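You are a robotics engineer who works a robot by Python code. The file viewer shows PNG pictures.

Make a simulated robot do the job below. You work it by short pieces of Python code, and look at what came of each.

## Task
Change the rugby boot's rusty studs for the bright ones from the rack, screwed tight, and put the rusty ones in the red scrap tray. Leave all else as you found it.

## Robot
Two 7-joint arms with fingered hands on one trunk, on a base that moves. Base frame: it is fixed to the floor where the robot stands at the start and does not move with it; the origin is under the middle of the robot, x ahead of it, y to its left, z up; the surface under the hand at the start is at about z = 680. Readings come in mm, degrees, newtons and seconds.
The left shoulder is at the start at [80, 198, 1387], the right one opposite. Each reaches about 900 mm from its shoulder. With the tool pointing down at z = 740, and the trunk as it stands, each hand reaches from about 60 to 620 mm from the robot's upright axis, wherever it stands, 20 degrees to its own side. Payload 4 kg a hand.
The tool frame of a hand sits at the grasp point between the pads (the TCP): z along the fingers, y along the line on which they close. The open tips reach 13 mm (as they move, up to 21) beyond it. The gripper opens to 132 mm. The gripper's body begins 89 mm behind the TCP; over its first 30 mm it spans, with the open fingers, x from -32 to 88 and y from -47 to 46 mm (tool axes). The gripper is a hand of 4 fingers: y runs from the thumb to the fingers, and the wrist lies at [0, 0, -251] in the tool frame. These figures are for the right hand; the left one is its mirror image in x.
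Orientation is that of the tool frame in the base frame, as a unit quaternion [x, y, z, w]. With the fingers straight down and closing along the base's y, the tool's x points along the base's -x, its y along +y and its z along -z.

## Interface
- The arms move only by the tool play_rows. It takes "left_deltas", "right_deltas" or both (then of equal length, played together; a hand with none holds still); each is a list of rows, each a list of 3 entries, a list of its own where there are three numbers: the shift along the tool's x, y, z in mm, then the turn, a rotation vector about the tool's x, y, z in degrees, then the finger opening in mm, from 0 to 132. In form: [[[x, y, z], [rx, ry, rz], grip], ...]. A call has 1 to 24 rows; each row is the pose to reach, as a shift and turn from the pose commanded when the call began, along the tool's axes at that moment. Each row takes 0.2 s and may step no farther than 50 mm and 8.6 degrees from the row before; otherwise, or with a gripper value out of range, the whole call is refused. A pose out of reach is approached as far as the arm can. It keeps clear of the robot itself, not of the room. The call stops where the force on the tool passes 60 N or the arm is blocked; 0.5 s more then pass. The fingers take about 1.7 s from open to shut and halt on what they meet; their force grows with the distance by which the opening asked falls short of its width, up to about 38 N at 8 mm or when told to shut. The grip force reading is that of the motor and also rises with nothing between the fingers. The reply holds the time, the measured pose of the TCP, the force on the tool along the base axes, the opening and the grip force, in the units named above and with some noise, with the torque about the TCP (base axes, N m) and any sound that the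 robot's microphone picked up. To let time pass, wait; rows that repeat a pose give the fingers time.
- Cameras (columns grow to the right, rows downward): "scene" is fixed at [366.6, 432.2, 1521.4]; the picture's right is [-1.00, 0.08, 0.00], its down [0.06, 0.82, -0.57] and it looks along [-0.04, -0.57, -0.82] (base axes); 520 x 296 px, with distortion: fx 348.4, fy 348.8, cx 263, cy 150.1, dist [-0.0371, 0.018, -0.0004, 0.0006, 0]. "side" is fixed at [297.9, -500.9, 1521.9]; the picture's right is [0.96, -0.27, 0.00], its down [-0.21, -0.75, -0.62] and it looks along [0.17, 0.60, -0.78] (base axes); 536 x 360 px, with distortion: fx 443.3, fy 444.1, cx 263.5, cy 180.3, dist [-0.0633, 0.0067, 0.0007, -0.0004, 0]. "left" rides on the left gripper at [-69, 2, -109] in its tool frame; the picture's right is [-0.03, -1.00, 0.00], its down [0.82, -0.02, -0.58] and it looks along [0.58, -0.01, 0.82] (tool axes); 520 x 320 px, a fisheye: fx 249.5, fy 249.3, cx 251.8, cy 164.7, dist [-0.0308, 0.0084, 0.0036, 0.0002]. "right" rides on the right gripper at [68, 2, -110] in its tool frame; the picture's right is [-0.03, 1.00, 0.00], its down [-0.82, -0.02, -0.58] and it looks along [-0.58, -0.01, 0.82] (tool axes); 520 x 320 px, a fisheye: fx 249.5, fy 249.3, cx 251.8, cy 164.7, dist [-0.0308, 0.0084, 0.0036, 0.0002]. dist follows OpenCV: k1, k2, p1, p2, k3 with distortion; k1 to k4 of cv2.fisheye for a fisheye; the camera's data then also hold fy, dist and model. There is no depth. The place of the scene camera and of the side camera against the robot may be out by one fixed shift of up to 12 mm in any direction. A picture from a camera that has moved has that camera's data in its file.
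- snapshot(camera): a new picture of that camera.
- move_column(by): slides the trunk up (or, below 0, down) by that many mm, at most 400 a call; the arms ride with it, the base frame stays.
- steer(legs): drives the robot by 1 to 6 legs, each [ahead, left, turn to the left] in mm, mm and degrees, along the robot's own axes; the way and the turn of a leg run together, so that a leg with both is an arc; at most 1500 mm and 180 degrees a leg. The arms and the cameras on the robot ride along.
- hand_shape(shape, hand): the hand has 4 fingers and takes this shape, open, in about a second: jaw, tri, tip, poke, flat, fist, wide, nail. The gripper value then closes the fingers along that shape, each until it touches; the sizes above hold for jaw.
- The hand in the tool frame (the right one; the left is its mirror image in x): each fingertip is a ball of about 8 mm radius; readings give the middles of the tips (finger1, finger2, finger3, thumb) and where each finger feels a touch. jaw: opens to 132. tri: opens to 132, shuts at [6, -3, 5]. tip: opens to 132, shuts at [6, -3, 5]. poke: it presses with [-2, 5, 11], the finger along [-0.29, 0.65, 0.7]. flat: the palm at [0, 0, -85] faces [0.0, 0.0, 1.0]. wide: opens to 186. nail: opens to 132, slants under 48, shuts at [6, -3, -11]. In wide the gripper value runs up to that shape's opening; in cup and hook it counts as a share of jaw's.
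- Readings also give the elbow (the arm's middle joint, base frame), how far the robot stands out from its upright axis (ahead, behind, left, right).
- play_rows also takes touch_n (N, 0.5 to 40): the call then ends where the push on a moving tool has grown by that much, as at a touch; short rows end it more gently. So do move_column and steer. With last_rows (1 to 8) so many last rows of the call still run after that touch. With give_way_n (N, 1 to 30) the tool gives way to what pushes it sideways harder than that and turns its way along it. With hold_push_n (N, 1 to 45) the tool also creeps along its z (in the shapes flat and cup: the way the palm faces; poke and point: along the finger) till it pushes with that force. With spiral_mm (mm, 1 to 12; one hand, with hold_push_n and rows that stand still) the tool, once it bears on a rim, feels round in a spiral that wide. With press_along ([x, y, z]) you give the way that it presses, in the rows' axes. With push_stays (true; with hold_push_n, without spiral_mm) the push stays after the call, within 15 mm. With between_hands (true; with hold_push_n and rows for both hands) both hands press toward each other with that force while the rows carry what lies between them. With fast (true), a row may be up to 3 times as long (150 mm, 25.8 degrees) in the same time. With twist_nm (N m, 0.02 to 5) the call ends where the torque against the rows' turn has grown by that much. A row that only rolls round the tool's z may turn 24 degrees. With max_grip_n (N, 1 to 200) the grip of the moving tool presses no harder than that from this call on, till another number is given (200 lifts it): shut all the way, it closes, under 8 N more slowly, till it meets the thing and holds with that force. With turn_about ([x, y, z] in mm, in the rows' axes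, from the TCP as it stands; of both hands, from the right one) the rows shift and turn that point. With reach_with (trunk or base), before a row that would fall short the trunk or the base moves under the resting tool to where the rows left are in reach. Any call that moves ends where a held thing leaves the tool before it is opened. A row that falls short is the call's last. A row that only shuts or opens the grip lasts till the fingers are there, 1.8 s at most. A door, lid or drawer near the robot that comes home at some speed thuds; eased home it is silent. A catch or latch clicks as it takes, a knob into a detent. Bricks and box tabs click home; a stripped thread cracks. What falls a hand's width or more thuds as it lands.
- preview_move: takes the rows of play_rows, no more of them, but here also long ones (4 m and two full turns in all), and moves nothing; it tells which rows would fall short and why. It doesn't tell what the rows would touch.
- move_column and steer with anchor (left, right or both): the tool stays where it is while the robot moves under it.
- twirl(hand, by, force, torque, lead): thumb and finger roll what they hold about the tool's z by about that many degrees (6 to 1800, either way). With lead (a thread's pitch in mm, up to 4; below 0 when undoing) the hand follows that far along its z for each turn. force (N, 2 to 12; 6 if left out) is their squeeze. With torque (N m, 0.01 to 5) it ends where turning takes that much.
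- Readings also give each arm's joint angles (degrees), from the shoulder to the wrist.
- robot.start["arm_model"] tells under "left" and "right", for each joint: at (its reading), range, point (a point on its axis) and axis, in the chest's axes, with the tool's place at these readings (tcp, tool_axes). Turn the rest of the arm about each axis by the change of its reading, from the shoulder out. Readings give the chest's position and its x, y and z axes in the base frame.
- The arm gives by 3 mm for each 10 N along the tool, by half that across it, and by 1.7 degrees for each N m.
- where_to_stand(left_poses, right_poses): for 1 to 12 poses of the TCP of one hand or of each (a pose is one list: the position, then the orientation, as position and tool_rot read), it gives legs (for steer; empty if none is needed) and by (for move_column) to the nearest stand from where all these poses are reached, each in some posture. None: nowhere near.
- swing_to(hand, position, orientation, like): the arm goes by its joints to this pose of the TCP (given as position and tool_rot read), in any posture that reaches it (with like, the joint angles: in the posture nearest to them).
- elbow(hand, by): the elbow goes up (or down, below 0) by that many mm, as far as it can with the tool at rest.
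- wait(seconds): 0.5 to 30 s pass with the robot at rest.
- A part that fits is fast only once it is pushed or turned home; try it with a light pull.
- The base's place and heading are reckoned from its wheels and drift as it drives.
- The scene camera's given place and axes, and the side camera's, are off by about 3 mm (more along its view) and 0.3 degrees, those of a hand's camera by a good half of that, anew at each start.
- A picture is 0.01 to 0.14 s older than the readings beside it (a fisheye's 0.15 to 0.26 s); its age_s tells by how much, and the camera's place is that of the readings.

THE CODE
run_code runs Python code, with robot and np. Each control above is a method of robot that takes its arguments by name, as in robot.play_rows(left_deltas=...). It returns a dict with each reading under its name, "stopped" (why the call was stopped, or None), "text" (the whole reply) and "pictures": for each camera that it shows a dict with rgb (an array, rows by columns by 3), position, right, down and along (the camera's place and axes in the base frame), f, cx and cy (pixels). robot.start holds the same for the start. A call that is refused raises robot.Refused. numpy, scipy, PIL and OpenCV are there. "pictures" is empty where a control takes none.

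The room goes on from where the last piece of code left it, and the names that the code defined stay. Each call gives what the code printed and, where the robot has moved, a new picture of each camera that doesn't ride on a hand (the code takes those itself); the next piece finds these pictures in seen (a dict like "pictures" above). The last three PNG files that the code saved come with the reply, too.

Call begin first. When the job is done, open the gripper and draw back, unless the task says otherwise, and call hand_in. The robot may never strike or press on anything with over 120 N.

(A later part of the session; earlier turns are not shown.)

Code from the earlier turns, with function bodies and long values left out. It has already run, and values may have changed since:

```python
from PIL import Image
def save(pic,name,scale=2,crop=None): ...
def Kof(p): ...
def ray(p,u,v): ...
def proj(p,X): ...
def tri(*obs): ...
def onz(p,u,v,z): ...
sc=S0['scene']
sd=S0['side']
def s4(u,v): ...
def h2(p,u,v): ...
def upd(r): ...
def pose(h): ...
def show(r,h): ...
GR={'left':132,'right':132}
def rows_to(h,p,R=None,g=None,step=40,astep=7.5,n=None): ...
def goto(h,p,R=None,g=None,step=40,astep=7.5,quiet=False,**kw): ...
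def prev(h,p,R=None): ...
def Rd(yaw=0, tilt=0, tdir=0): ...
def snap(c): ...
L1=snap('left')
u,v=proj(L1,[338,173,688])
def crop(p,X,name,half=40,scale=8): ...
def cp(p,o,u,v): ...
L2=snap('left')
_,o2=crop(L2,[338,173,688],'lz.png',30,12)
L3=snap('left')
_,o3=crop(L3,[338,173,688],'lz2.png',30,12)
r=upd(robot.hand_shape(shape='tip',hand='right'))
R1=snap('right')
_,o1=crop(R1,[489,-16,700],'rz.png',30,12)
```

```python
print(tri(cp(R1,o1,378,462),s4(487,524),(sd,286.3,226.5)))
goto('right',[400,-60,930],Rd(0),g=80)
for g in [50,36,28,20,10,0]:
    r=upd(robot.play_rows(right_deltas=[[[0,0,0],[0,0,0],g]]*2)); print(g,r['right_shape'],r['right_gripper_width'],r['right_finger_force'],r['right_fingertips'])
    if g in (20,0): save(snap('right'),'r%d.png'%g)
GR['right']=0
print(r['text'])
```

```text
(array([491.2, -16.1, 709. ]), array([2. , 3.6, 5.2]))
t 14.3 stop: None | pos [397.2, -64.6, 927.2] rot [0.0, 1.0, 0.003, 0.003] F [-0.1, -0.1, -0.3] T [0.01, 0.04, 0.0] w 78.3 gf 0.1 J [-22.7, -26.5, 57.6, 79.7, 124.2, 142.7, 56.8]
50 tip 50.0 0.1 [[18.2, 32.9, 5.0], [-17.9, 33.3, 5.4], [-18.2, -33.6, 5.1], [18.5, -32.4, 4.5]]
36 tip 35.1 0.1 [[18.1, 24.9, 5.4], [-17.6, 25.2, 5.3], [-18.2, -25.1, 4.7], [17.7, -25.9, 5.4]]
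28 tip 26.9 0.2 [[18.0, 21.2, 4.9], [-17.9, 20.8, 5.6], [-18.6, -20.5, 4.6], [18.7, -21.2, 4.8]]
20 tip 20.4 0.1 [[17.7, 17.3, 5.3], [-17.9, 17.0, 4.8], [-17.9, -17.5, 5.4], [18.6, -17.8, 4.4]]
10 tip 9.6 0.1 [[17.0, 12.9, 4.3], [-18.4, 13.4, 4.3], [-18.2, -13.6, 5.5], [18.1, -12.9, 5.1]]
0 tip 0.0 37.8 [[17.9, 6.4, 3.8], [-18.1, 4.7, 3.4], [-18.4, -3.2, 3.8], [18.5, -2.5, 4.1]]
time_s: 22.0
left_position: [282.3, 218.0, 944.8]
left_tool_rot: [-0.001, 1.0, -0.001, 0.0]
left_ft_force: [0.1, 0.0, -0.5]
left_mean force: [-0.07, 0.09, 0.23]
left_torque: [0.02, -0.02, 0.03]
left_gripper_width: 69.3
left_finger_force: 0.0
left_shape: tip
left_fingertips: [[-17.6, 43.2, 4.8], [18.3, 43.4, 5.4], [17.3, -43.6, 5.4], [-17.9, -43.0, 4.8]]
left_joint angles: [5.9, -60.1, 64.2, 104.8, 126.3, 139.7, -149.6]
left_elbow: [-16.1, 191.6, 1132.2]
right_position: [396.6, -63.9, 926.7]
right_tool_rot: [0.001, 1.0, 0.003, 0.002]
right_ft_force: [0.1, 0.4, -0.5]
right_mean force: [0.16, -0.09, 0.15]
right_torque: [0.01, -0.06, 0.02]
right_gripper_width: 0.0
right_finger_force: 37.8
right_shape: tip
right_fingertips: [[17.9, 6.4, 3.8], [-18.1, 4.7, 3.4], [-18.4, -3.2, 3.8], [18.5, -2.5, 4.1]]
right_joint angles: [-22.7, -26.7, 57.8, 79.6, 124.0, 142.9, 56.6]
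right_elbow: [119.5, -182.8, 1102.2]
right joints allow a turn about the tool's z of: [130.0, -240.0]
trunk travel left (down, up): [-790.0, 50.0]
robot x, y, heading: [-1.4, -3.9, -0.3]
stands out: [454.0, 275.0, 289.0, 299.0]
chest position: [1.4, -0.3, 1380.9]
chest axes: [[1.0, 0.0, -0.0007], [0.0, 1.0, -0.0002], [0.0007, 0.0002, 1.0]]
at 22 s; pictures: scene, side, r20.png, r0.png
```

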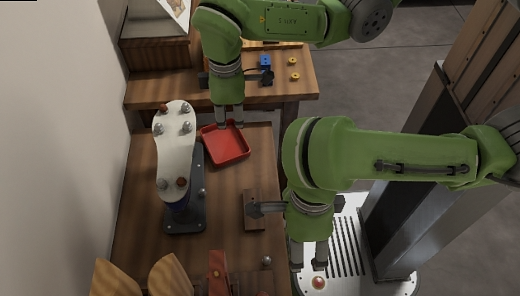

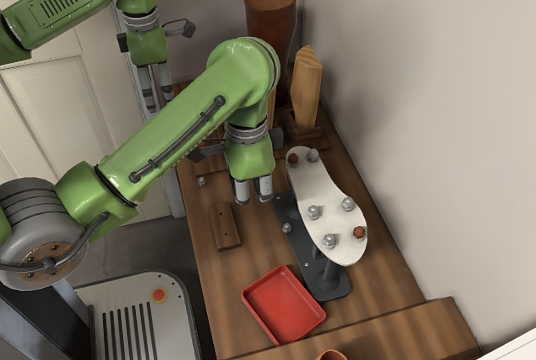

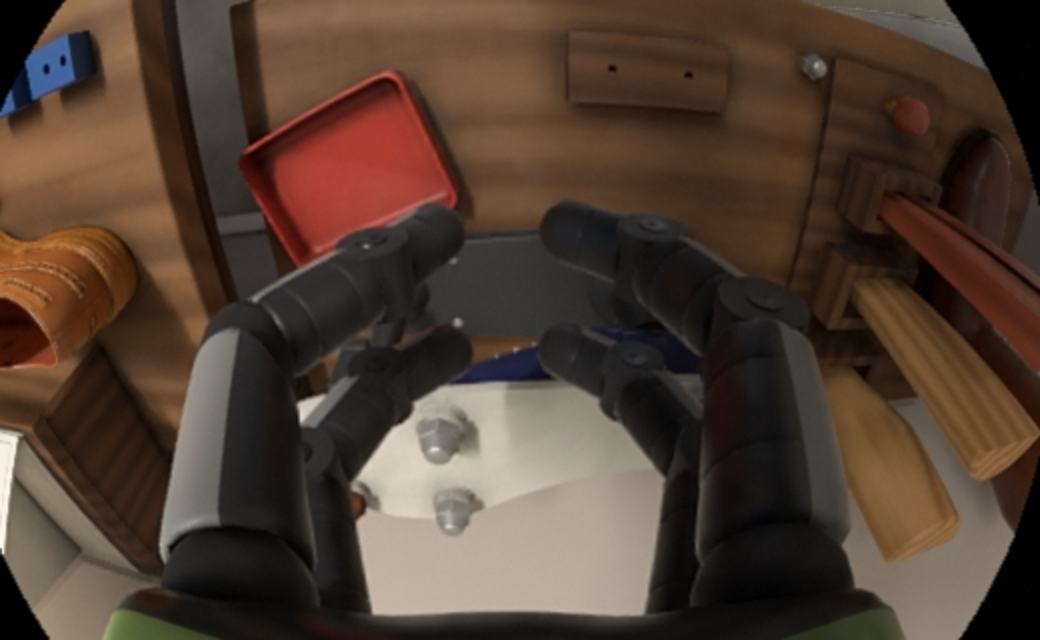

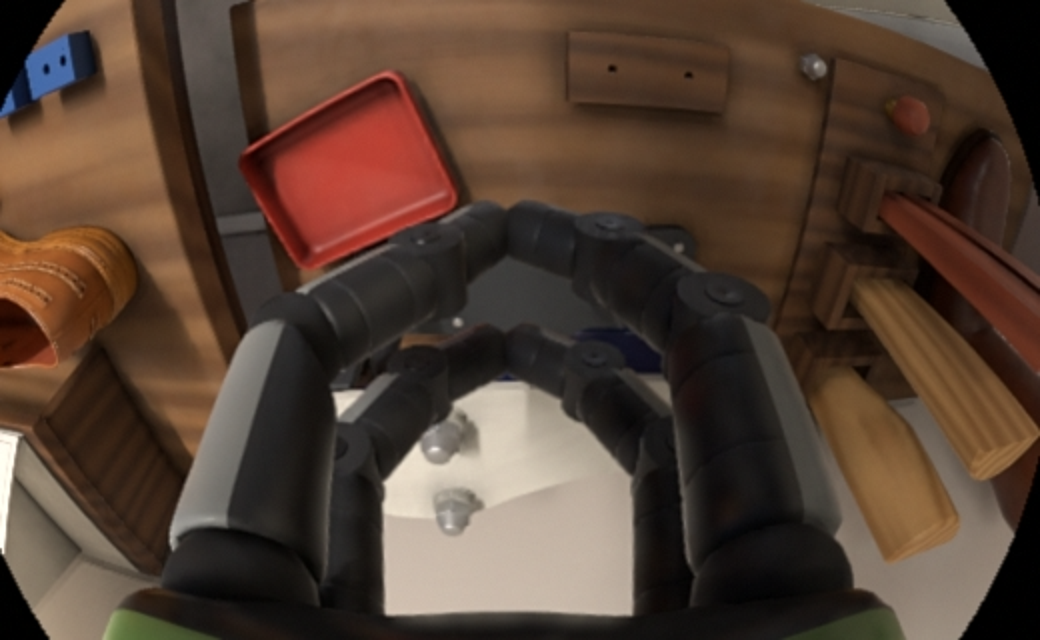

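```python
for sh in ['nail','tri']:
    r=upd(robot.hand_shape(shape=sh,hand='right'))
    for g in [60,40,30,20,8]:
        r=upd(robot.play_rows(right_deltas=[[[0,0,0],[0,0,0],g]]*2)); print(g,r['right_shape'],r['right_gripper_width'],r['right_finger_force'],r['right_fingertips'])
        if g in (20,): save(snap('right'),'r%s.png'%sh)
GR['right']=8
```

```text
60 nail 59.0 0.0 [[17.9, 38.2, -3.1], [-18.6, 37.1, -2.6], [-18.0, -37.3, -2.0], [17.7, -38.2, -1.8]]
40 nail 38.4 0.1 [[18.7, 27.8, -10.7], [-17.9, 28.4, -11.1], [-18.2, -28.6, -11.3], [17.6, -27.6, -10.3]]
30 nail 29.3 0.1 [[17.9, 23.2, -10.9], [-18.2, 22.5, -10.4], [-17.7, -23.3, -11.5], [18.3, -23.0, -11.3]]
20 nail 19.4 0.1 [[17.6, 17.9, -10.1], [-17.7, 17.8, -11.1], [-18.6, -18.3, -10.6], [17.7, -17.8, -11.4]]
8 nail 7.2 0.0 [[18.1, 11.0, -10.9], [-17.9, 10.9, -11.1], [-19.1, -11.3, -10.8], [18.4, -12.1, -10.4]]
60 tri 59.3 0.0 [[17.6, 38.4, 5.0], [-17.3, 38.0, 4.0], [-18.0, -38.0, 5.0], [18.4, -37.6, 4.8]]
40 tri 38.7 0.0 [[17.6, 27.2, 5.0], [-18.3, 28.2, 5.1], [-17.9, -28.2, 4.9], [18.0, -28.4, 4.7]]
30 tri 29.9 0.2 [[18.1, 21.8, 4.9], [-17.6, 22.3, 4.7], [-17.7, -21.9, 4.5], [17.4, -24.1, 5.3]]
20 tri 19.3 0.1 [[18.5, 18.1, 5.3], [-17.7, 18.1, 5.5], [-17.8, -18.3, 5.3], [18.4, -17.0, 5.8]]
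8 tri 6.5 0.0 [[18.3, 8.2, 3.9], [-18.2, 9.9, 4.3], [-17.8, -9.9, 4.1], [17.7, -9.6, 4.4]]
at 39 s; pictures: scene, side, rnail.png, rtri.png
```

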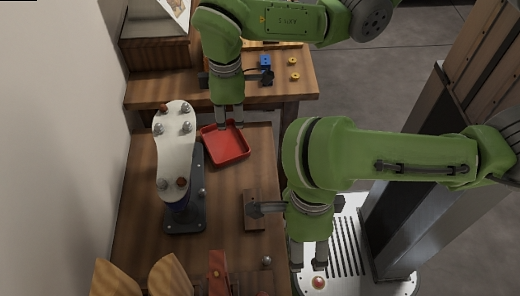

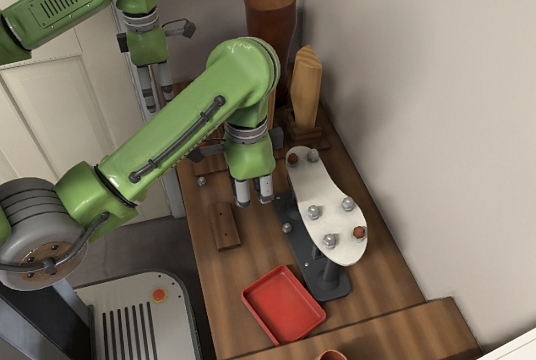

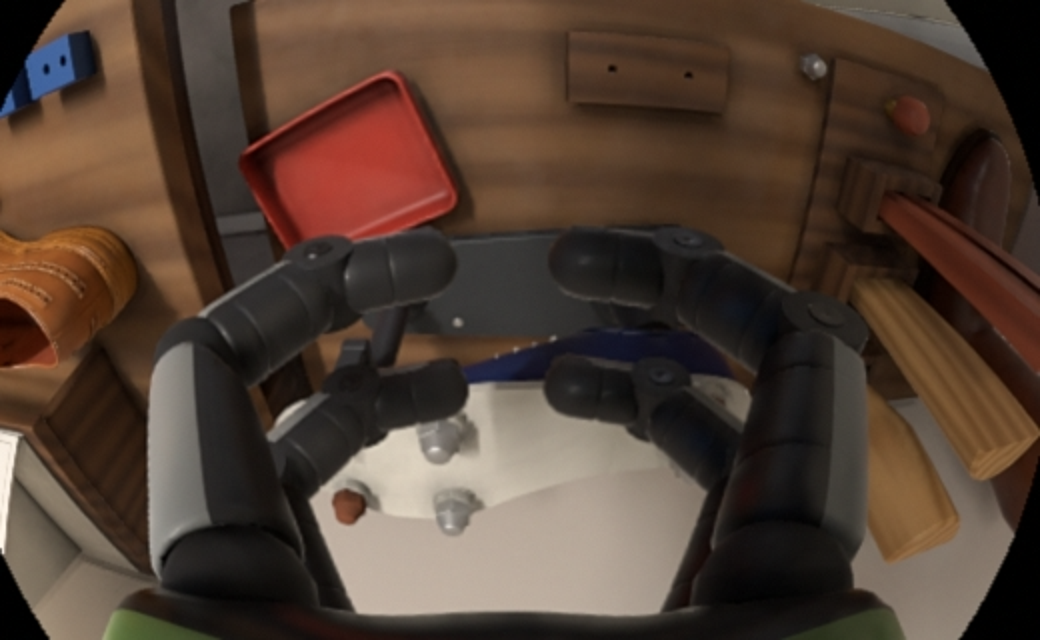

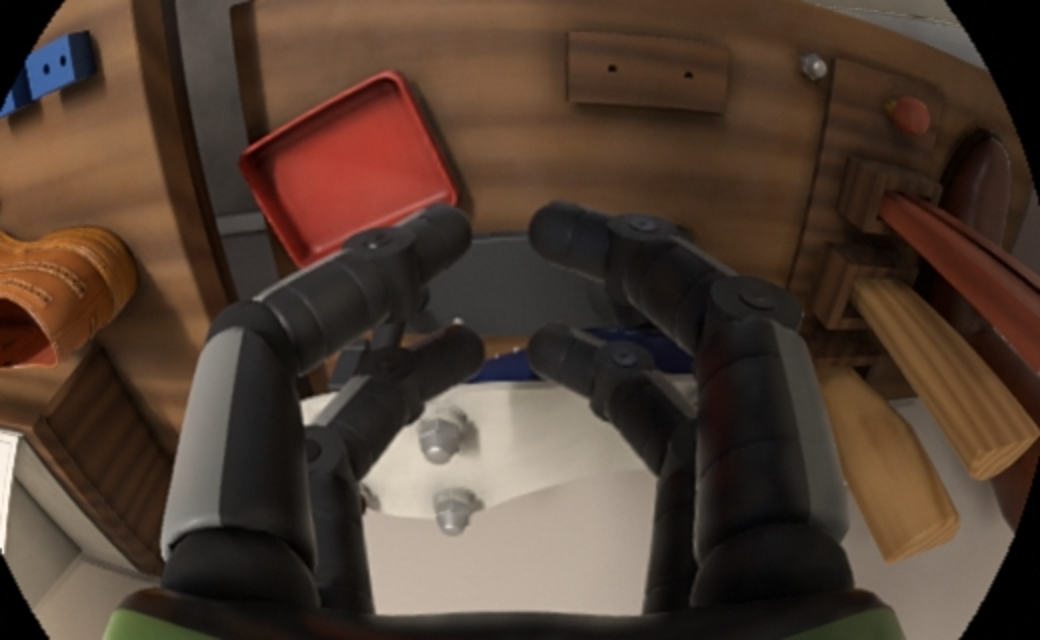

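```python
r=upd(robot.hand_shape(shape='tip',hand='right'))
r=upd(robot.play_rows(right_deltas=[[[0,0,0],[0,0,0],24]]*2)); GR['right']=24
show(r,'right')
try:
    r=upd(robot.twirl(hand='right',by=-40,force=4)); print(r['text'])
except robot.Refused as e: print('refused',e)
```

```text
t 42.0 stop: None | pos [396.6, -63.9, 926.7] rot [0.001, 1.0, 0.003, 0.002] F [-0.2, 0.6, 0.3] T [0.0, 0.01, 0.02] w 24.0 gf 0.0 J [-22.7, -26.7, 57.8, 79.6, 124.0, 142.9, 56.6]
time_s: 45.2
left_position: [282.3, 218.0, 944.8]
left_tool_rot: [-0.001, 1.0, -0.001, 0.0]
left_ft_force: [-0.7, 0.3, 0.0]
left_mean force: [0.03, 0.0, -0.11]
left_torque: [0.02, -0.03, 0.01]
left_gripper_width: 69.3
left_finger_force: 0.1
left_shape: tip
left_fingertips: [[-17.6, 43.2, 4.8], [18.3, 43.4, 5.4], [17.3, -43.6, 5.4], [-17.9, -43.0, 4.8]]
left_joint angles: [5.9, -60.1, 64.2, 104.8, 126.3, 139.7, -149.6]
left_elbow: [-16.1, 191.6, 1132.2]
right_position: [396.6, -63.9, 926.7]
right_tool_rot: [0.001, 1.0, 0.003, 0.002]
right_ft_force: [-0.7, -1.0, 0.0]
right_mean force: [0.13, 0.08, -0.01]
right_torque: [-0.02, -0.01, -0.01]
right_gripper_width: 0.0
right_finger_force: 3.7
right_shape: tip
right_fingertips: [[17.6, 6.3, 5.5], [-18.4, 6.1, 5.2], [-17.6, -6.0, 5.5], [18.2, -4.5, 5.5]]
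right_joint angles: [-22.7, -26.7, 57.8, 79.6, 124.0, 142.9, 56.6]
right_elbow: [119.5, -182.8, 1102.2]
trunk travel left (down, up): [-790.0, 50.0]
robot x, y, heading: [-1.4, -3.9, -0.3]
stands out: [454.0, 275.0, 289.0, 299.0]
chest position: [1.4, -0.3, 1380.9]
chest axes: [[1.0, 0.0, -0.0007], [0.0, 1.0, -0.0002], [0.0007, 0.0002, 1.0]]
fingers rolled: 0.0
strokes: 0
stopped: the jaws are shut, and hold nothing
at 45 s; pictures: scene, side
```

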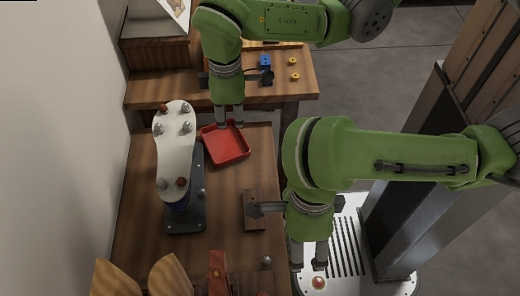

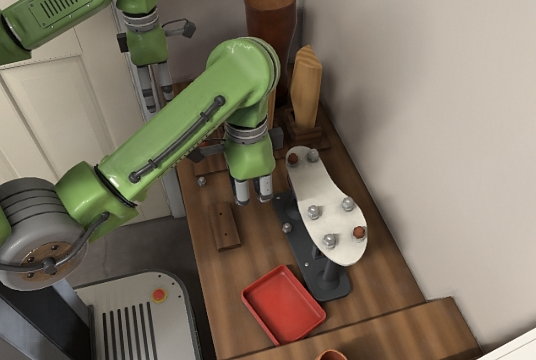

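```python
print('back edge',onz(sc,132,130,680),onz(sc,110,260,680),onz(sd,425,298,680))
r=upd(robot.hand_shape(shape='tip',hand='right'))
robot.play_rows(right_deltas=[[[0,0,0],[0,0,0],110]]*2,max_grip_n=200)
V={}
for nm,p,yaw in [('a',[500,-150,930],0),('b',[570,-160,925],0),('c',[545,-130,930],50)]:
    goto('right',p,Rd(yaw),g=110); robot.wait(seconds=0.5); V[nm]=snap('right'); save(V[nm],nm+'.png')
```

```text
back edge [ 718.8 -260.7  680. ] [718.  142.4 680. ] [ 711.3 -240.8  680. ]
t 49.1 stop: None | pos [499.6, -150.7, 930.3] rot [-0.001, 1.0, 0.0, 0.0] F [-0.5, 0.3, -0.3] T [0.02, 0.03, 0.01] w 109.7 gf 0.1 J [-6.4, -8.5, 53.7, 63.1, 127.0, 138.7, 43.2]
t 51.2 stop: None | pos [570.8, -161.2, 926.3] rot [-0.001, 1.0, -0.001, 0.0] F [0.7, 0.4, 0.2] T [0.02, 0.03, 0.01] w 109.7 gf 0.1 J [-4.3, 10.8, 41.5, 51.4, 132.7, 130.3, 47.0]
t 54.2 stop: None | pos [544.4, -129.0, 929.3] rot [-0.419, 0.908, 0.0, -0.004] F [-0.4, 0.3, -0.2] T [-0.01, -0.03, -0.04] w 109.7 gf 0.0 J [-8.5, 2.4, 51.9, 49.7, 131.9, 131.5, 1.0]
at 55 s; pictures: scene, side, a.png, b.png, c.png
```

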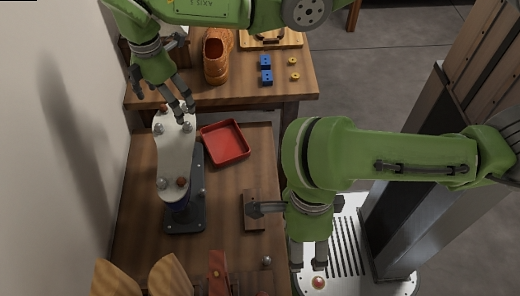

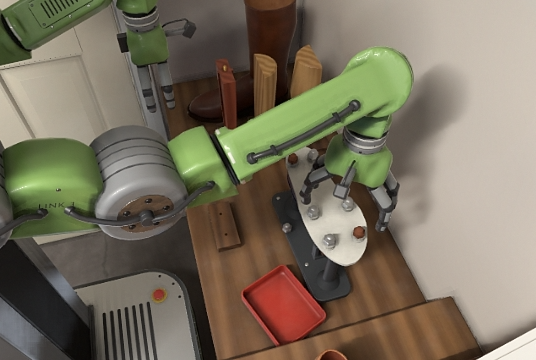

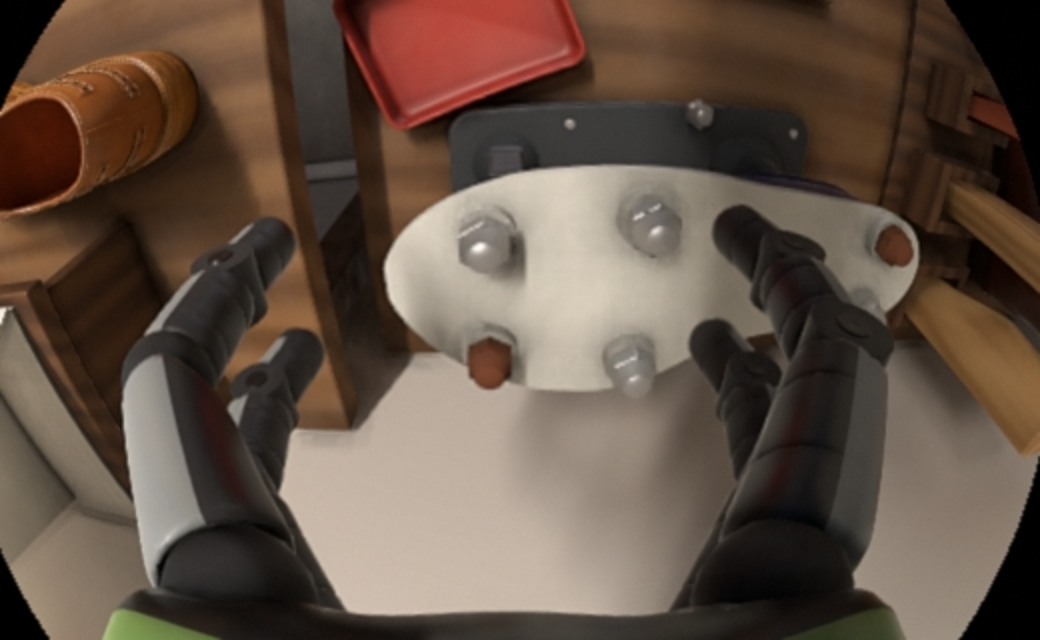

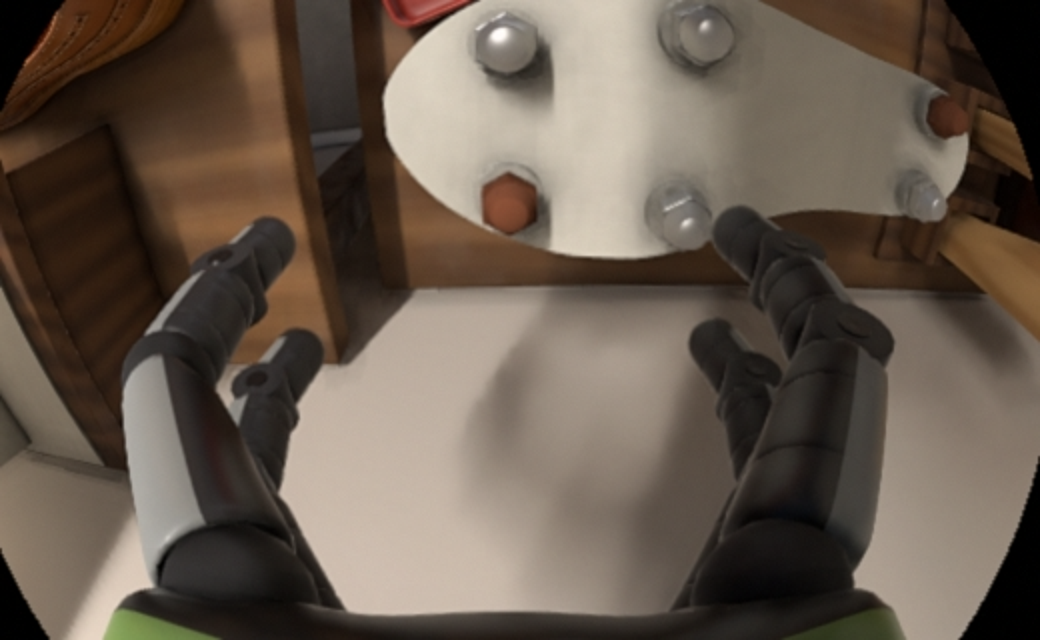

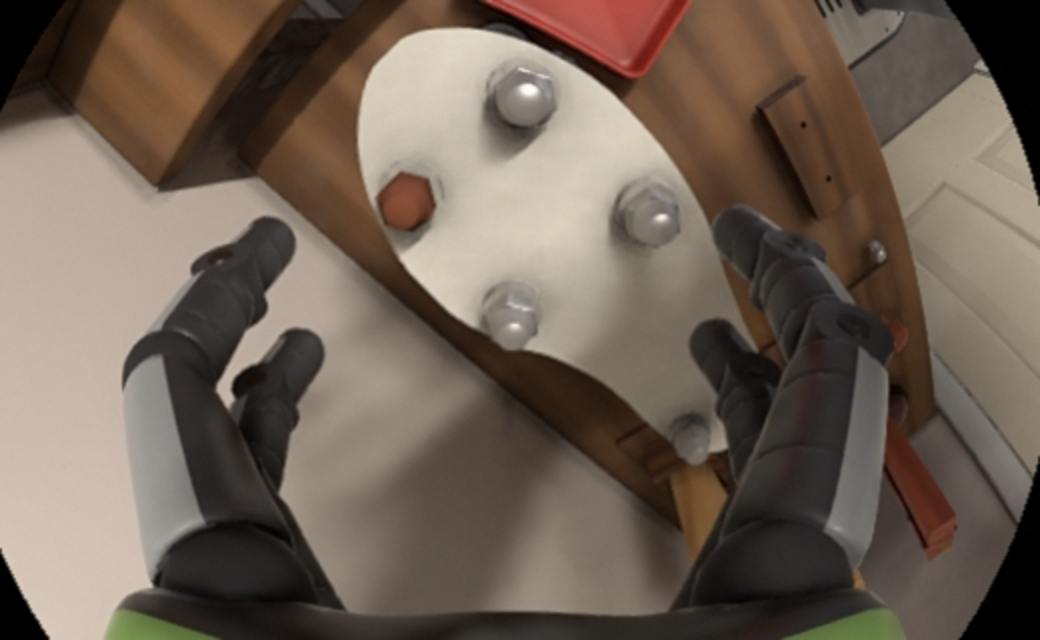

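```python
O={}
for nm in 'abc':
    _,O[nm]=crop(V[nm],[566,-162,872],nm+'z.png',25,14)
```

```text
az.png origin 217 155 scale 14
bz.png origin 224 78 scale 14
cz.png origin 173 74 scale 14
at 55 s; pictures: az.png, bz.png, cz.png
```

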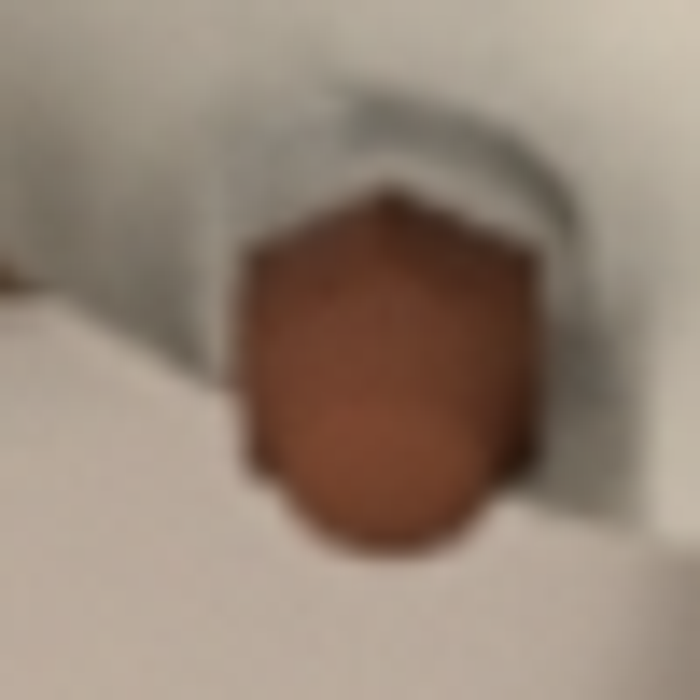

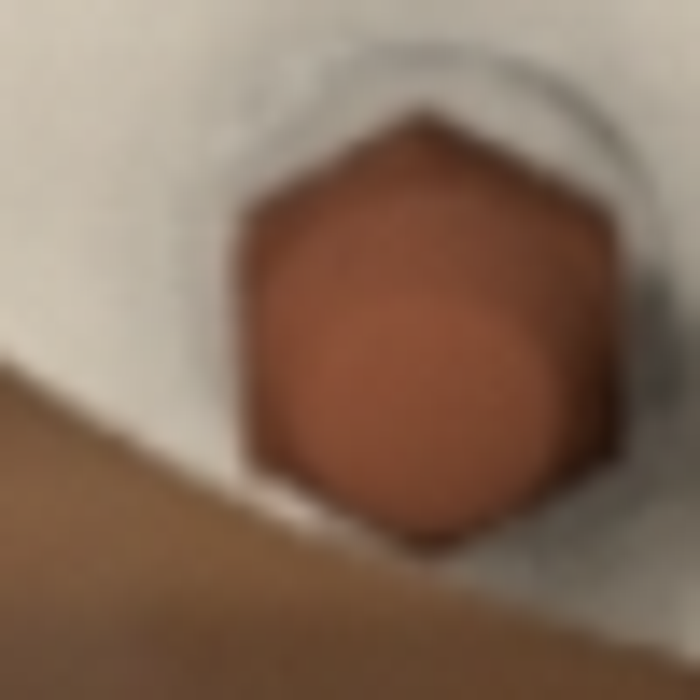

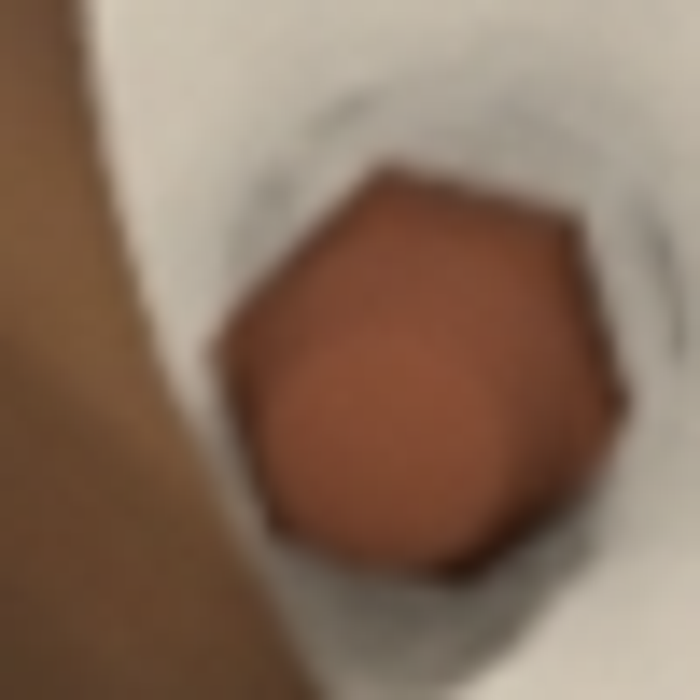

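```python
A=lambda u,v:cp(V['a'],O['a'],u,v); B=lambda u,v:cp(V['b'],O['b'],u,v); C=lambda u,v:cp(V['c'],O['c'],u,v)
print('top',tri(A(385,478),B(424,412),C(387,447)))
print('near corner bottom',tri(A(390,182),B(425,105),C(578,212)))
print('left near corner',tri(A(243,250),B(240,215),C(385,160)))
print('right near corner',tri(A(543,255),B(618,212),C(632,402)))
print('left far top corner',tri(A(248,468),B(246,468)))
print('right far top corner',tri(A(535,475),B(622,460),C(462,582)))
print('far top corner',tri(B(428,558),C(270,535)))
print('bright toe top',tri(h2(V['a'],486,255),h2(V['b'],503,48),h2(V['c'],519,103)))
print('bright mid near',tri(h2(V['a'],656,238),h2(V['b'],708,38),h2(V['c'],654,224)))
print('bright mid far',tri(h2(V['a'],637,383),h2(V['b'],688,229),h2(V['c'],513,331)))
print('heel rusty',tri(h2(V['a'],899,250),h2(V['b'],955,119)))
print('heel bright',tri(h2(V['b'],932,206),h2(V['c'],693,452)))
print('plate stud',tri(h2(V['a'],703,118),h2(V['c'],879,254),cp(R1,o1,378,462)), tri(h2(V['a'],703,118),cp(R1,o1,378,462)))
```

```text
top (array([ 562.5, -159.2,  887.4]), array([0.4, 0.9, 0.6]))
near corner bottom (array([ 552.5, -158.9,  872. ]), array([0.4, 0.9, 0.6]))
left near corner (array([ 557.9, -167.9,  871.5]), array([0.5, 0.9, 0.7]))
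right near corner (array([ 557.9, -149.8,  872.4]), array([0.5, 1.1, 0.8]))
left far top corner (array([ 569.1, -167.8,  878.8]), array([0.6, 0.6]))
right far top corner (array([ 567.7, -150.3,  881.3]), array([0.7, 1.4, 0.9]))
far top corner (array([ 576.9, -158.4,  872.1]), array([0.4, 0.4]))
bright toe top (array([ 510.2, -158.8,  881.9]), array([0.4, 0.3, 0.4]))
bright mid near (array([502.4, -98.1, 885.4]), array([0.6, 1.4, 0.9]))
bright mid far (array([567.2, -98.2, 887.3]), array([0.4, 0.7, 1. ]))
heel rusty (array([509.9,  40.6, 869.3]), array([1.5, 1.5]))
heel bright (array([565.3,  82.1, 835.2]), array([0.5, 0.5]))
plate stud (array([429.6, -29.2, 841.7]), array([52.9, 38. , 35.5])) (array([488.6, -15.6, 714.1]), array([0.8, 0.8]))
at 55 s; pictures: none, as the robot has not moved
```

```python
PP={'right':np.array([18.,0,5]),'left':np.array([-18.,0,5])}
def pinch(h):
    p,R=pose(h); return p+R.apply(PP[h])
def yawof(h):
    R=pose(h)[1]; y=R.apply([0,1,0]); return np.degrees(np.arctan2(-y[0],y[1]))
def rest(s=0.5): return upd(robot.wait(seconds=s))
def gop(h,P,R,g=None,fine=2,tol=0.4,**kw):
    tgt=np.array(P,float)-R.apply(PP[h])
    r=goto(h,tgt,R,g,quiet=True,**kw)
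    if r['stopped']: show(r,h); return r
    for i in range(fine):
        r=rest(); p,Rm=pose(h)
        if np.linalg.norm(pinch(h)-P)<tol and (Rm.inv()*R).magnitude()<np.radians(0.3): break
        if np.linalg.norm(p-tgt)>12: print('SHORT',p-tgt); break
        r=goto(h,tgt,R,g,quiet=True,**kw)
        if r['stopped']: break
    else:
        if fine: r=rest()
    print('pinch',pinch(h),'yaw %.1f'%yawof(h)); show(r,h); return r
TOE=np.array([563.,-159.,879.])
gop('right',TOE+[0,0,30],Rd(0),g=34)
gop('right',TOE+[0,0,3],Rd(0),g=34,touch_n=4)
I=snap('right'); save(I,'r.png')
_,o=crop(I,pinch('right'),'rz.png',60,7)
print(proj(I,pinch('right')),proj(I,[562.5,-159.2,887.4]))
```

```text
pinch [ 563.5 -159.2  909.4] yaw -0.2
t 59.1 stop: None | pos [581.5, -159.3, 914.4] rot [0.002, 1.0, 0.001, 0.001] F [-1.0, 0.4, 0.9] T [0.0, 0.01, 0.01] w 32.7 gf 0.0 J [-4.3, 14.4, 36.5, 50.9, 135.0, 127.1, 49.5]
pinch [ 563.4 -158.9  883.2] yaw 0.1
t 63.4 stop: None | pos [581.4, -158.9, 888.2] rot [-0.001, 1.0, 0.001, 0.001] F [0.4, -0.5, -0.1] T [0.03, -0.01, 0.01] w 32.7 gf 0.1 J [-4.4, 15.3, 32.3, 50.8, 138.4, 121.4, 52.6]
rz.png origin 192 54 scale 7
[252.2 114.1] [251.7 115.9]
at 63 s; pictures: scene, side, r.png, rz.png
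```

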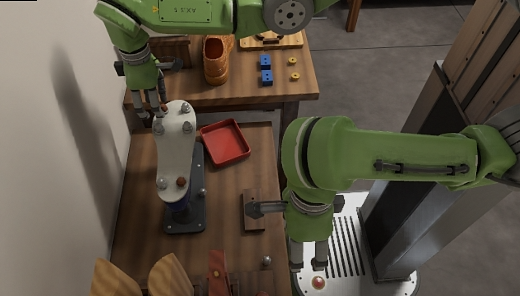

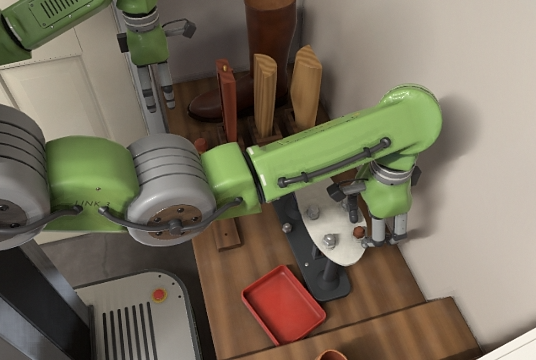

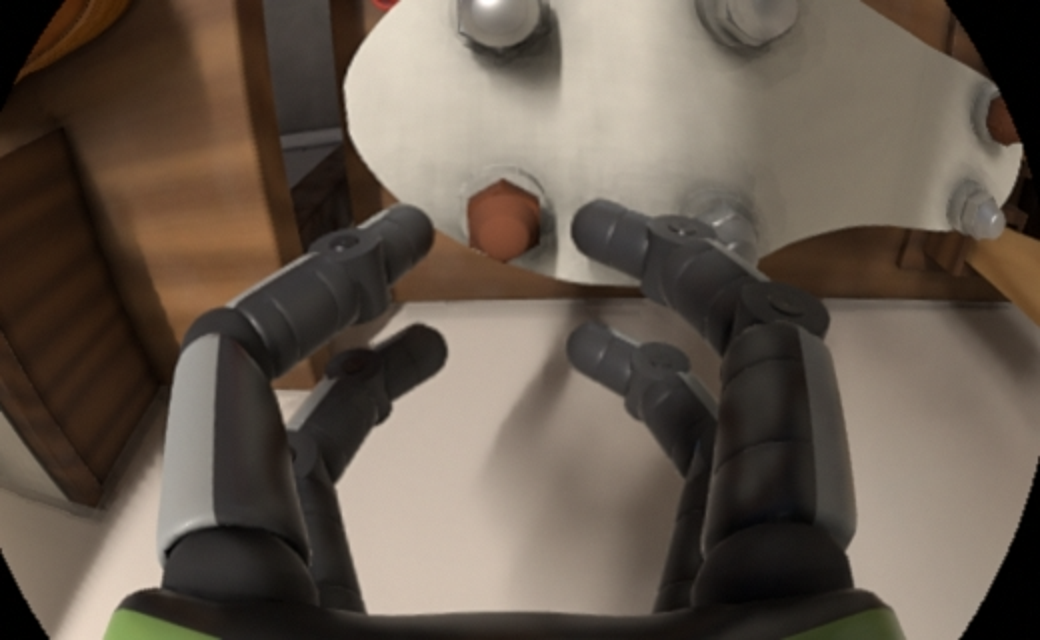

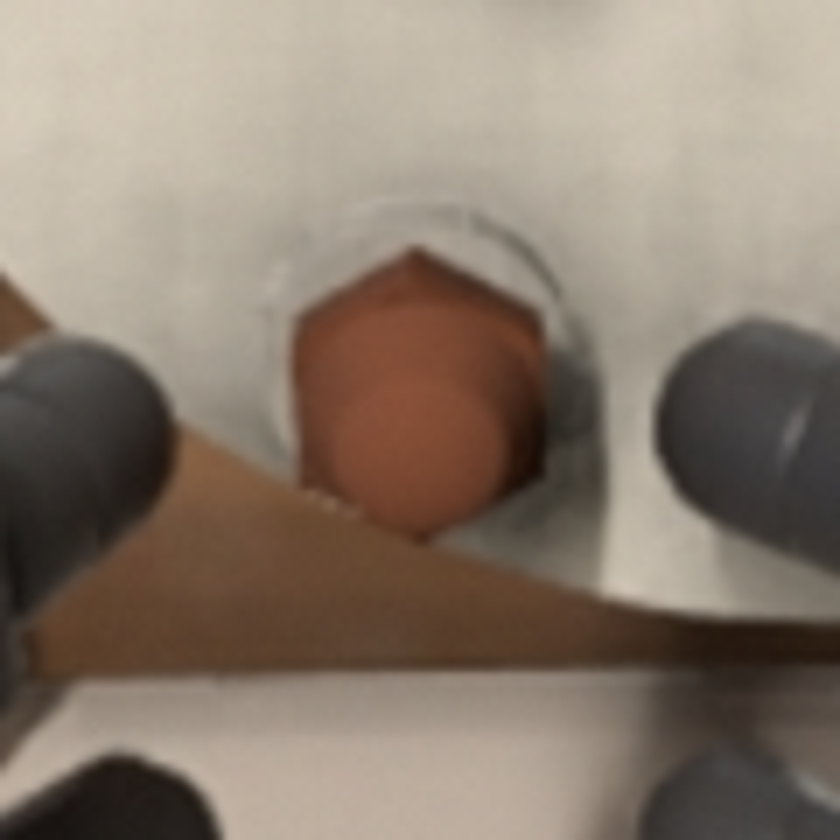

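```python
def tips(r,h):
    return np.array(r[h+'_fingertips'])
def extra(r,h):
    for k in r:
        if k.startswith(h) and any(s in k for s in ['touch','mean','tips','feel']): print('  ',k,r[k])
        if not k.startswith(('left','right')) and k not in ('stopped','text','time_s','trunk travel left (down, up)','robot x, y, heading','stands out','chest position','chest axes','pictures'): print('  ',k,r[k])
def grip(h,g,n=2,**kw):
    GR[h]=g
    r=upd(robot.play_rows(**{h+'_deltas':[[[0,0,0],[0,0,0],g]]*n},**kw)); return r
gop('right',TOE,Rd(0),g=28,touch_n=3)
r=grip('right',0,3,max_grip_n=8); show(r,'right'); extra(r,'right')
r=rest(); show(r,'right'); extra(r,'right')
I=snap('right'); save(I,'r.png')
_,o=crop(I,pinch('right'),'rz.png',60,7)
```

```text
pinch [ 565.2 -159.2  878.4] yaw -0.2
t 66.8 stop: None | pos [583.2, -159.3, 883.4] rot [0.002, 1.0, -0.001, 0.001] F [-0.1, -0.3, -0.1] T [0.0, 0.01, -0.02] w 27.2 gf 0.0 J [-4.5, 16.1, 31.3, 50.2, 138.6, 120.4, 53.6]
t 68.3 stop: None | pos [583.2, -159.3, 883.5] rot [0.002, 1.0, -0.001, 0.001] F [-0.3, 0.5, 0.0] T [0.04, 0.0, 0.03] w 7.4 gf 2.7 J [-4.5, 16.2, 31.3, 50.2, 138.6, 120.4, 53.5]
   > right_touch: [[17.2, 10.5, 7.0], -, -, [18.0, -7.5, 6.5]]
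   right_mean force [-0.15, -0.12, 0.49]
   right_fingertips [[19.2, 16.4, 6.3], [-18.0, 9.1, 4.8], [-18.5, -5.7, 5.7], [17.8, -15.0, 6.0]]
   right_touch [[17.2, 10.5, 7.0], None, None, [18.0, -7.5, 6.5]]
t 68.8 stop: None | pos [583.2, -159.4, 883.2] rot [0.002, 1.0, -0.001, 0.001] F [0.1, 0.7, 0.4] T [0.0, 0.03, -0.03] w 7.3 gf 7.9 J [-4.5, 16.1, 31.3, 50.2, 138.7, 120.4, 53.6]
   > right_touch: [[17.9, 10.3, 5.7], -, -, [18.0, -7.9, 4.9]]
   right_mean force [0.12, -0.18, 0.18]
   right_fingertips [[18.1, 14.7, 5.2], [-18.2, 7.2, 5.4], [-18.1, -4.7, 5.3], [18.4, -13.3, 4.7]]
   right_touch [[17.9, 10.3, 5.7], None, None, [18.0, -7.9, 4.9]]
rz.png origin 191 54 scale 7
at 69 s; pictures: scene, side, r.png, rz.png
```

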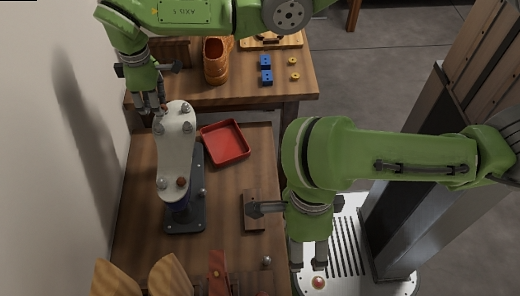

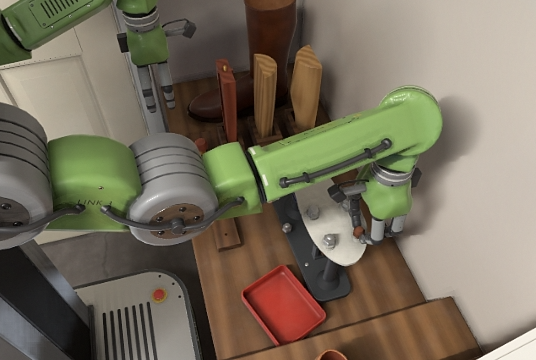

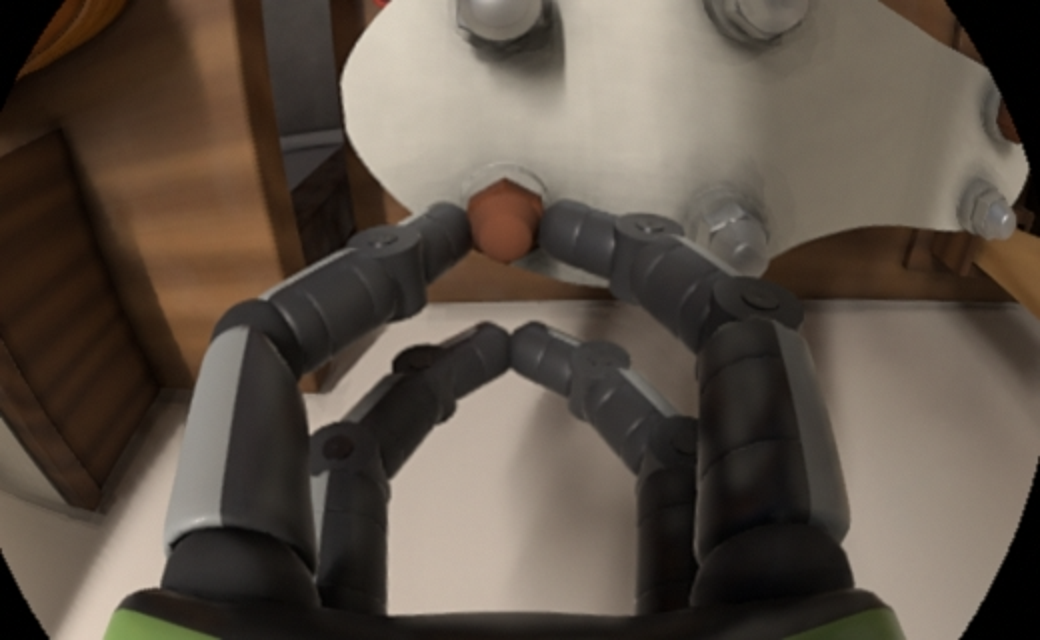

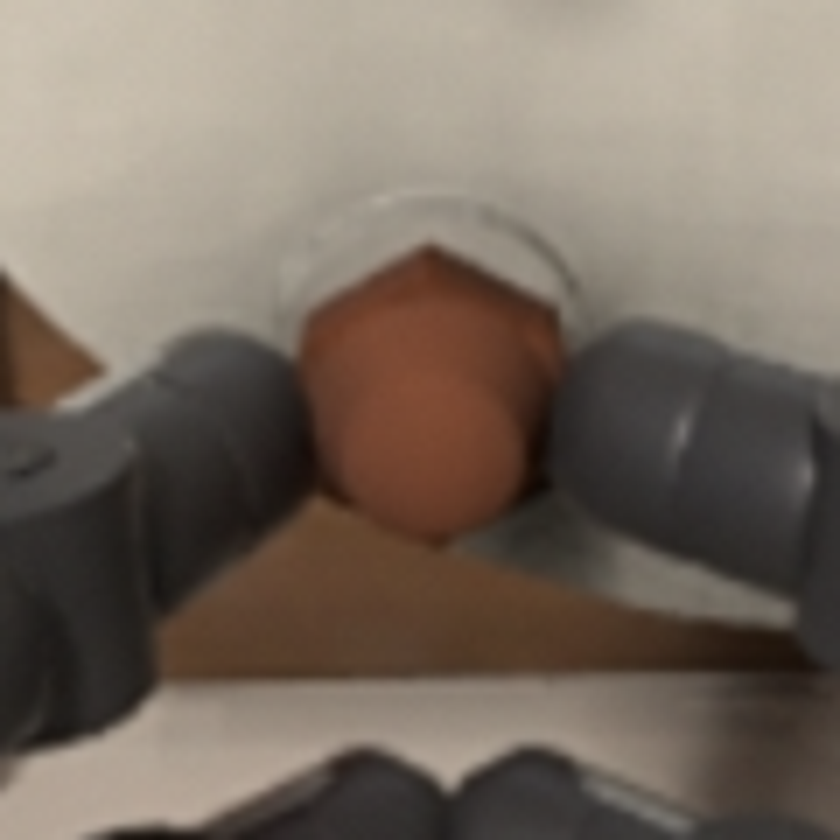

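```python
def totool(h,X):
    p,R=pose(h); return R.inv().apply(np.array(X)-p)
def onplane(I,u,v,p0,n):
    o,d=ray(I,u,v); return o+d*((np.array(p0)-o)@n)/(d@n)
p,R=pose('right')
for uv in [(660,228),(757,298),(388,240)]:
    print('joint',totool('right',onplane(*h2(I,*uv),p+R.apply([27,0,0]),R.apply([1,0,0]))))
def feel(h,n=4):
    cs=[];ws=[];ft=[]
    for i in range(n):
        r=rest(); t=r.get(h+'_touch')
        if t and t[0] is not None and t[3] is not None:
            p,R=pose(h); c=(np.array(t[0])+np.array(t[3]))/2; cs.append(np.r_[c,p+R.apply(c)]); ws.append(t[0][1]-t[3][1])
    if not cs: print('no pinch',r.get(h+'_touch')); return None
    c=np.mean(cs,0); print('touch centre tool',c[:3],'base',c[3:],'width %.1f'%np.mean(ws),'F',r[h+'_mean force'],'yaw %.1f'%yawof(h),'gf',r[h+'_finger_force'], 'others',t[1],t[2])
    return c
feel('right')
grip('right',30,2)
gop('right',[563,-158.3,879],Rd(-30),g=30,fine=0)
gop('right',[563,-158.3,879],Rd(-60),g=30,fine=3)
r=grip('right',0,3,max_grip_n=8)
feel('right')
I=snap('right'); save(I,'r.png')
_,o=crop(I,pinch('right'),'rz.png',60,7)
```

```text
joint [ 27.   34.1 -14.7]
joint [ 27.   44.5 -43.5]
joint [ 27.  -23.5 -18.7]
touch centre tool [18.1  1.   5.6] base [ 565.1 -158.1  877.6] width 18.1 F [-0.09, -0.21, -0.39] yaw -0.2 gf 7.8 others None None
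pinch [ 563.2 -158.8  879.1] yaw -30.1
t 73.7 stop: None | pos [578.8, -167.8, 884.0] rot [0.26, 0.966, -0.001, -0.002] F [0.9, 0.4, -0.6] T [0.0, 0.0, 0.03] w 29.7 gf 0.2 J [-3.6, 16.3, 28.7, 53.7, 137.4, 122.6, 81.2]
pinch [ 562.7 -159.5  878.5] yaw -60.0
t 78.7 stop: None | pos [571.7, -175.1, 883.6] rot [0.5, 0.866, -0.002, 0.003] F [0.1, -0.4, -0.1] T [-0.02, 0.01, 0.03] w 29.7 gf 0.0 J [-2.9, 15.2, 26.6, 58.6, 136.0, 124.4, 109.2]
touch centre tool [18.1  0.8  5.2] base [ 563.1 -159.1  878.2] width 18.1 F [-0.76, -0.3, 0.06] yaw -60.0 gf 8.3 others None None
rz.png origin 194 56 scale 7
at 82 s; pictures: scene, side, r.png, rz.png
```

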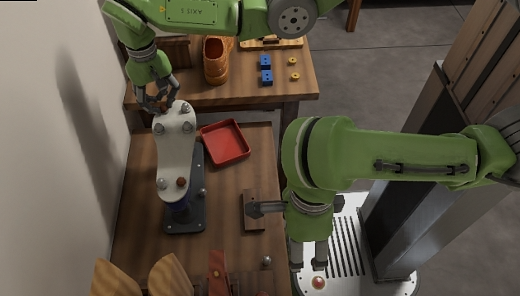

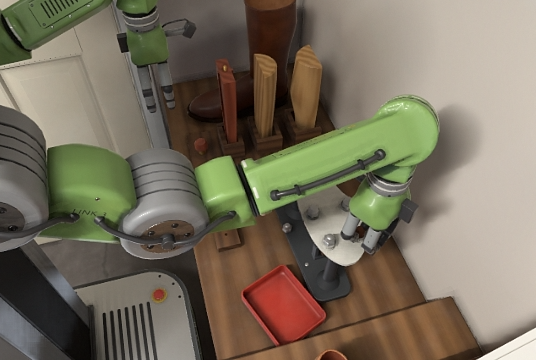

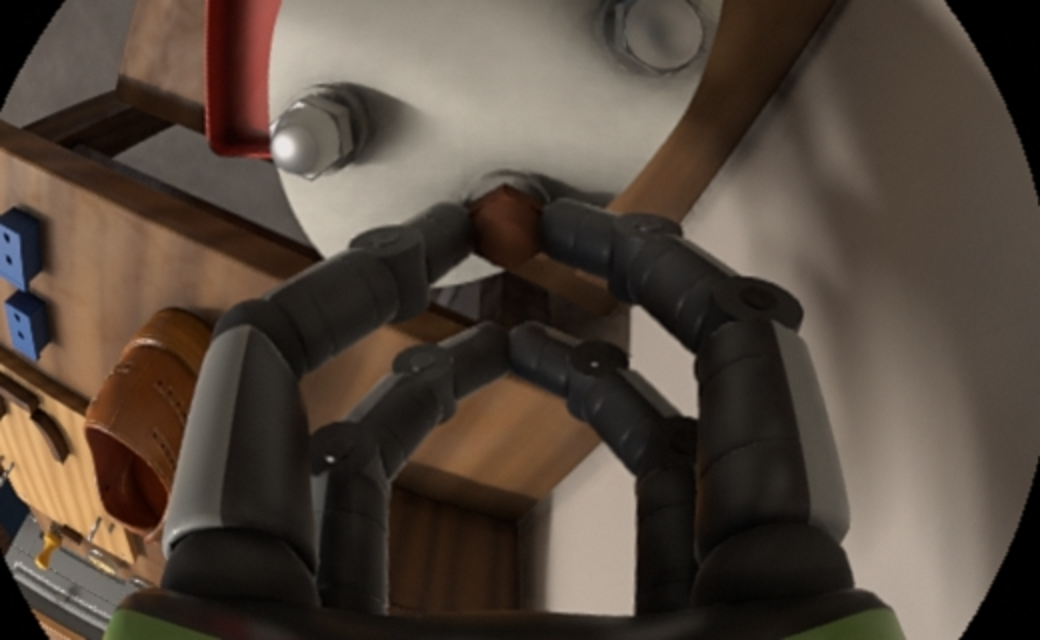

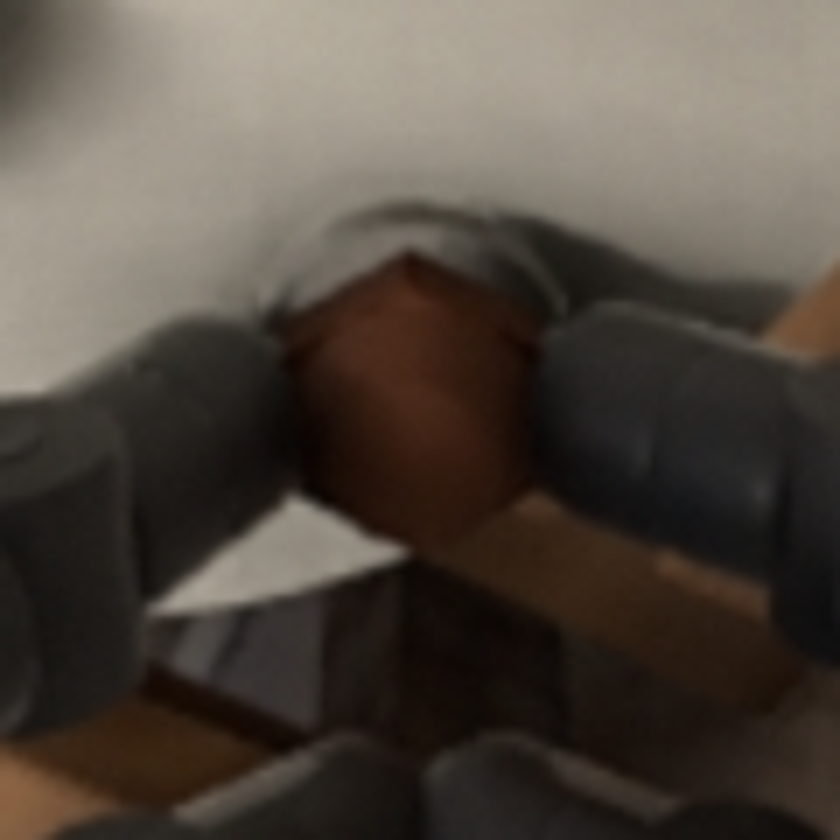

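```python
def axtorque(r,h,AX):
    p=np.array(r[h+'_position']); F=np.array(r[h+'_ft_force']); T=np.array(r[h+'_torque'])
    a=np.array([AX[0],AX[1],p[2]])
    return (T+np.cross((p-a)/1000,F))[2]
def turn(h,AX,deg,rise=0,stepdeg=6,hold=0,**kw):
    p,R=pose(h); c=R.inv().apply(np.array([AX[0],AX[1],pinch(h)[2]])-p)
    n=int(np.ceil(abs(deg)/stepdeg)); up=R.inv().apply([0,0,1.])
    rows=[[(up*rise*(i+1)/n).tolist(),(up*deg*(i+1)/n).tolist(),float(GR[h])] for i in range(n)]
    rows+= [rows[-1]]*hold
    r=upd(robot.play_rows(**{h+'_deltas':rows},turn_about=c.tolist(),**kw))
    return r
def brief(r,h,AX):
    print('yaw %.1f'%yawof(h),'pinch',pinch(h),'F',r[h+'_ft_force'],'Tz %.2f'%axtorque(r,h,AX),'w',r[h+'_gripper_width'],'gf',r[h+'_finger_force'],'touch',r.get(h+'_touch'),'stop',r['stopped'],[ (k,r[k]) for k in r if 'sound' in k or 'heard' in k])
TOE=np.array([562.5,-158.1,878.5])
r=grip('right',0,3,max_grip_n=30); brief(r,'right',TOE)
for i in range(3):
    r=turn('right',TOE,10,stepdeg=2.5,hold=1,twist_nm=0.8); brief(r,'right',TOE)
    if r['stopped']: break
I=snap('right'); save(I,'r.png')
_,o=crop(I,pinch('right'),'rz.png',60,7)
```

```text
yaw -60.0 pinch [ 562.4 -159.6  878. ] F [0.5, 0.3, 0.2] Tz 0.01 w 8.3 gf 30.5 touch [[20.2, 10.2, 4.3], None, None, [18.4, -7.5, 3.6]] stop None []
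yaw -50.7 pinch [ 562.6 -159.9  879. ] F [2.5, -2.3, -0.1] Tz -0.26 w 8.3 gf 30.2 touch [[19.5, 12.1, 10.1], None, None, [19.3, -7.5, 3.7]] stop None []
yaw -40.9 pinch [ 562.2 -160.1  879.3] F [2.1, -1.2, 1.0] Tz -0.31 w 8.5 gf 30.1 touch [[18.5, 12.2, 9.6], None, None, [19.4, -7.9, 4.8]] stop None []
yaw -30.5 pinch [ 564.1 -160.   878.8] F [0.7, -0.7, 0.0] Tz -0.12 w 8.5 gf 30.2 touch [[17.5, 10.9, 7.8], None, None, [17.3, -7.9, 3.9]] stop None []
rz.png origin 192 56 scale 7
at 87 s; pictures: scene, side, r.png, rz.png
```

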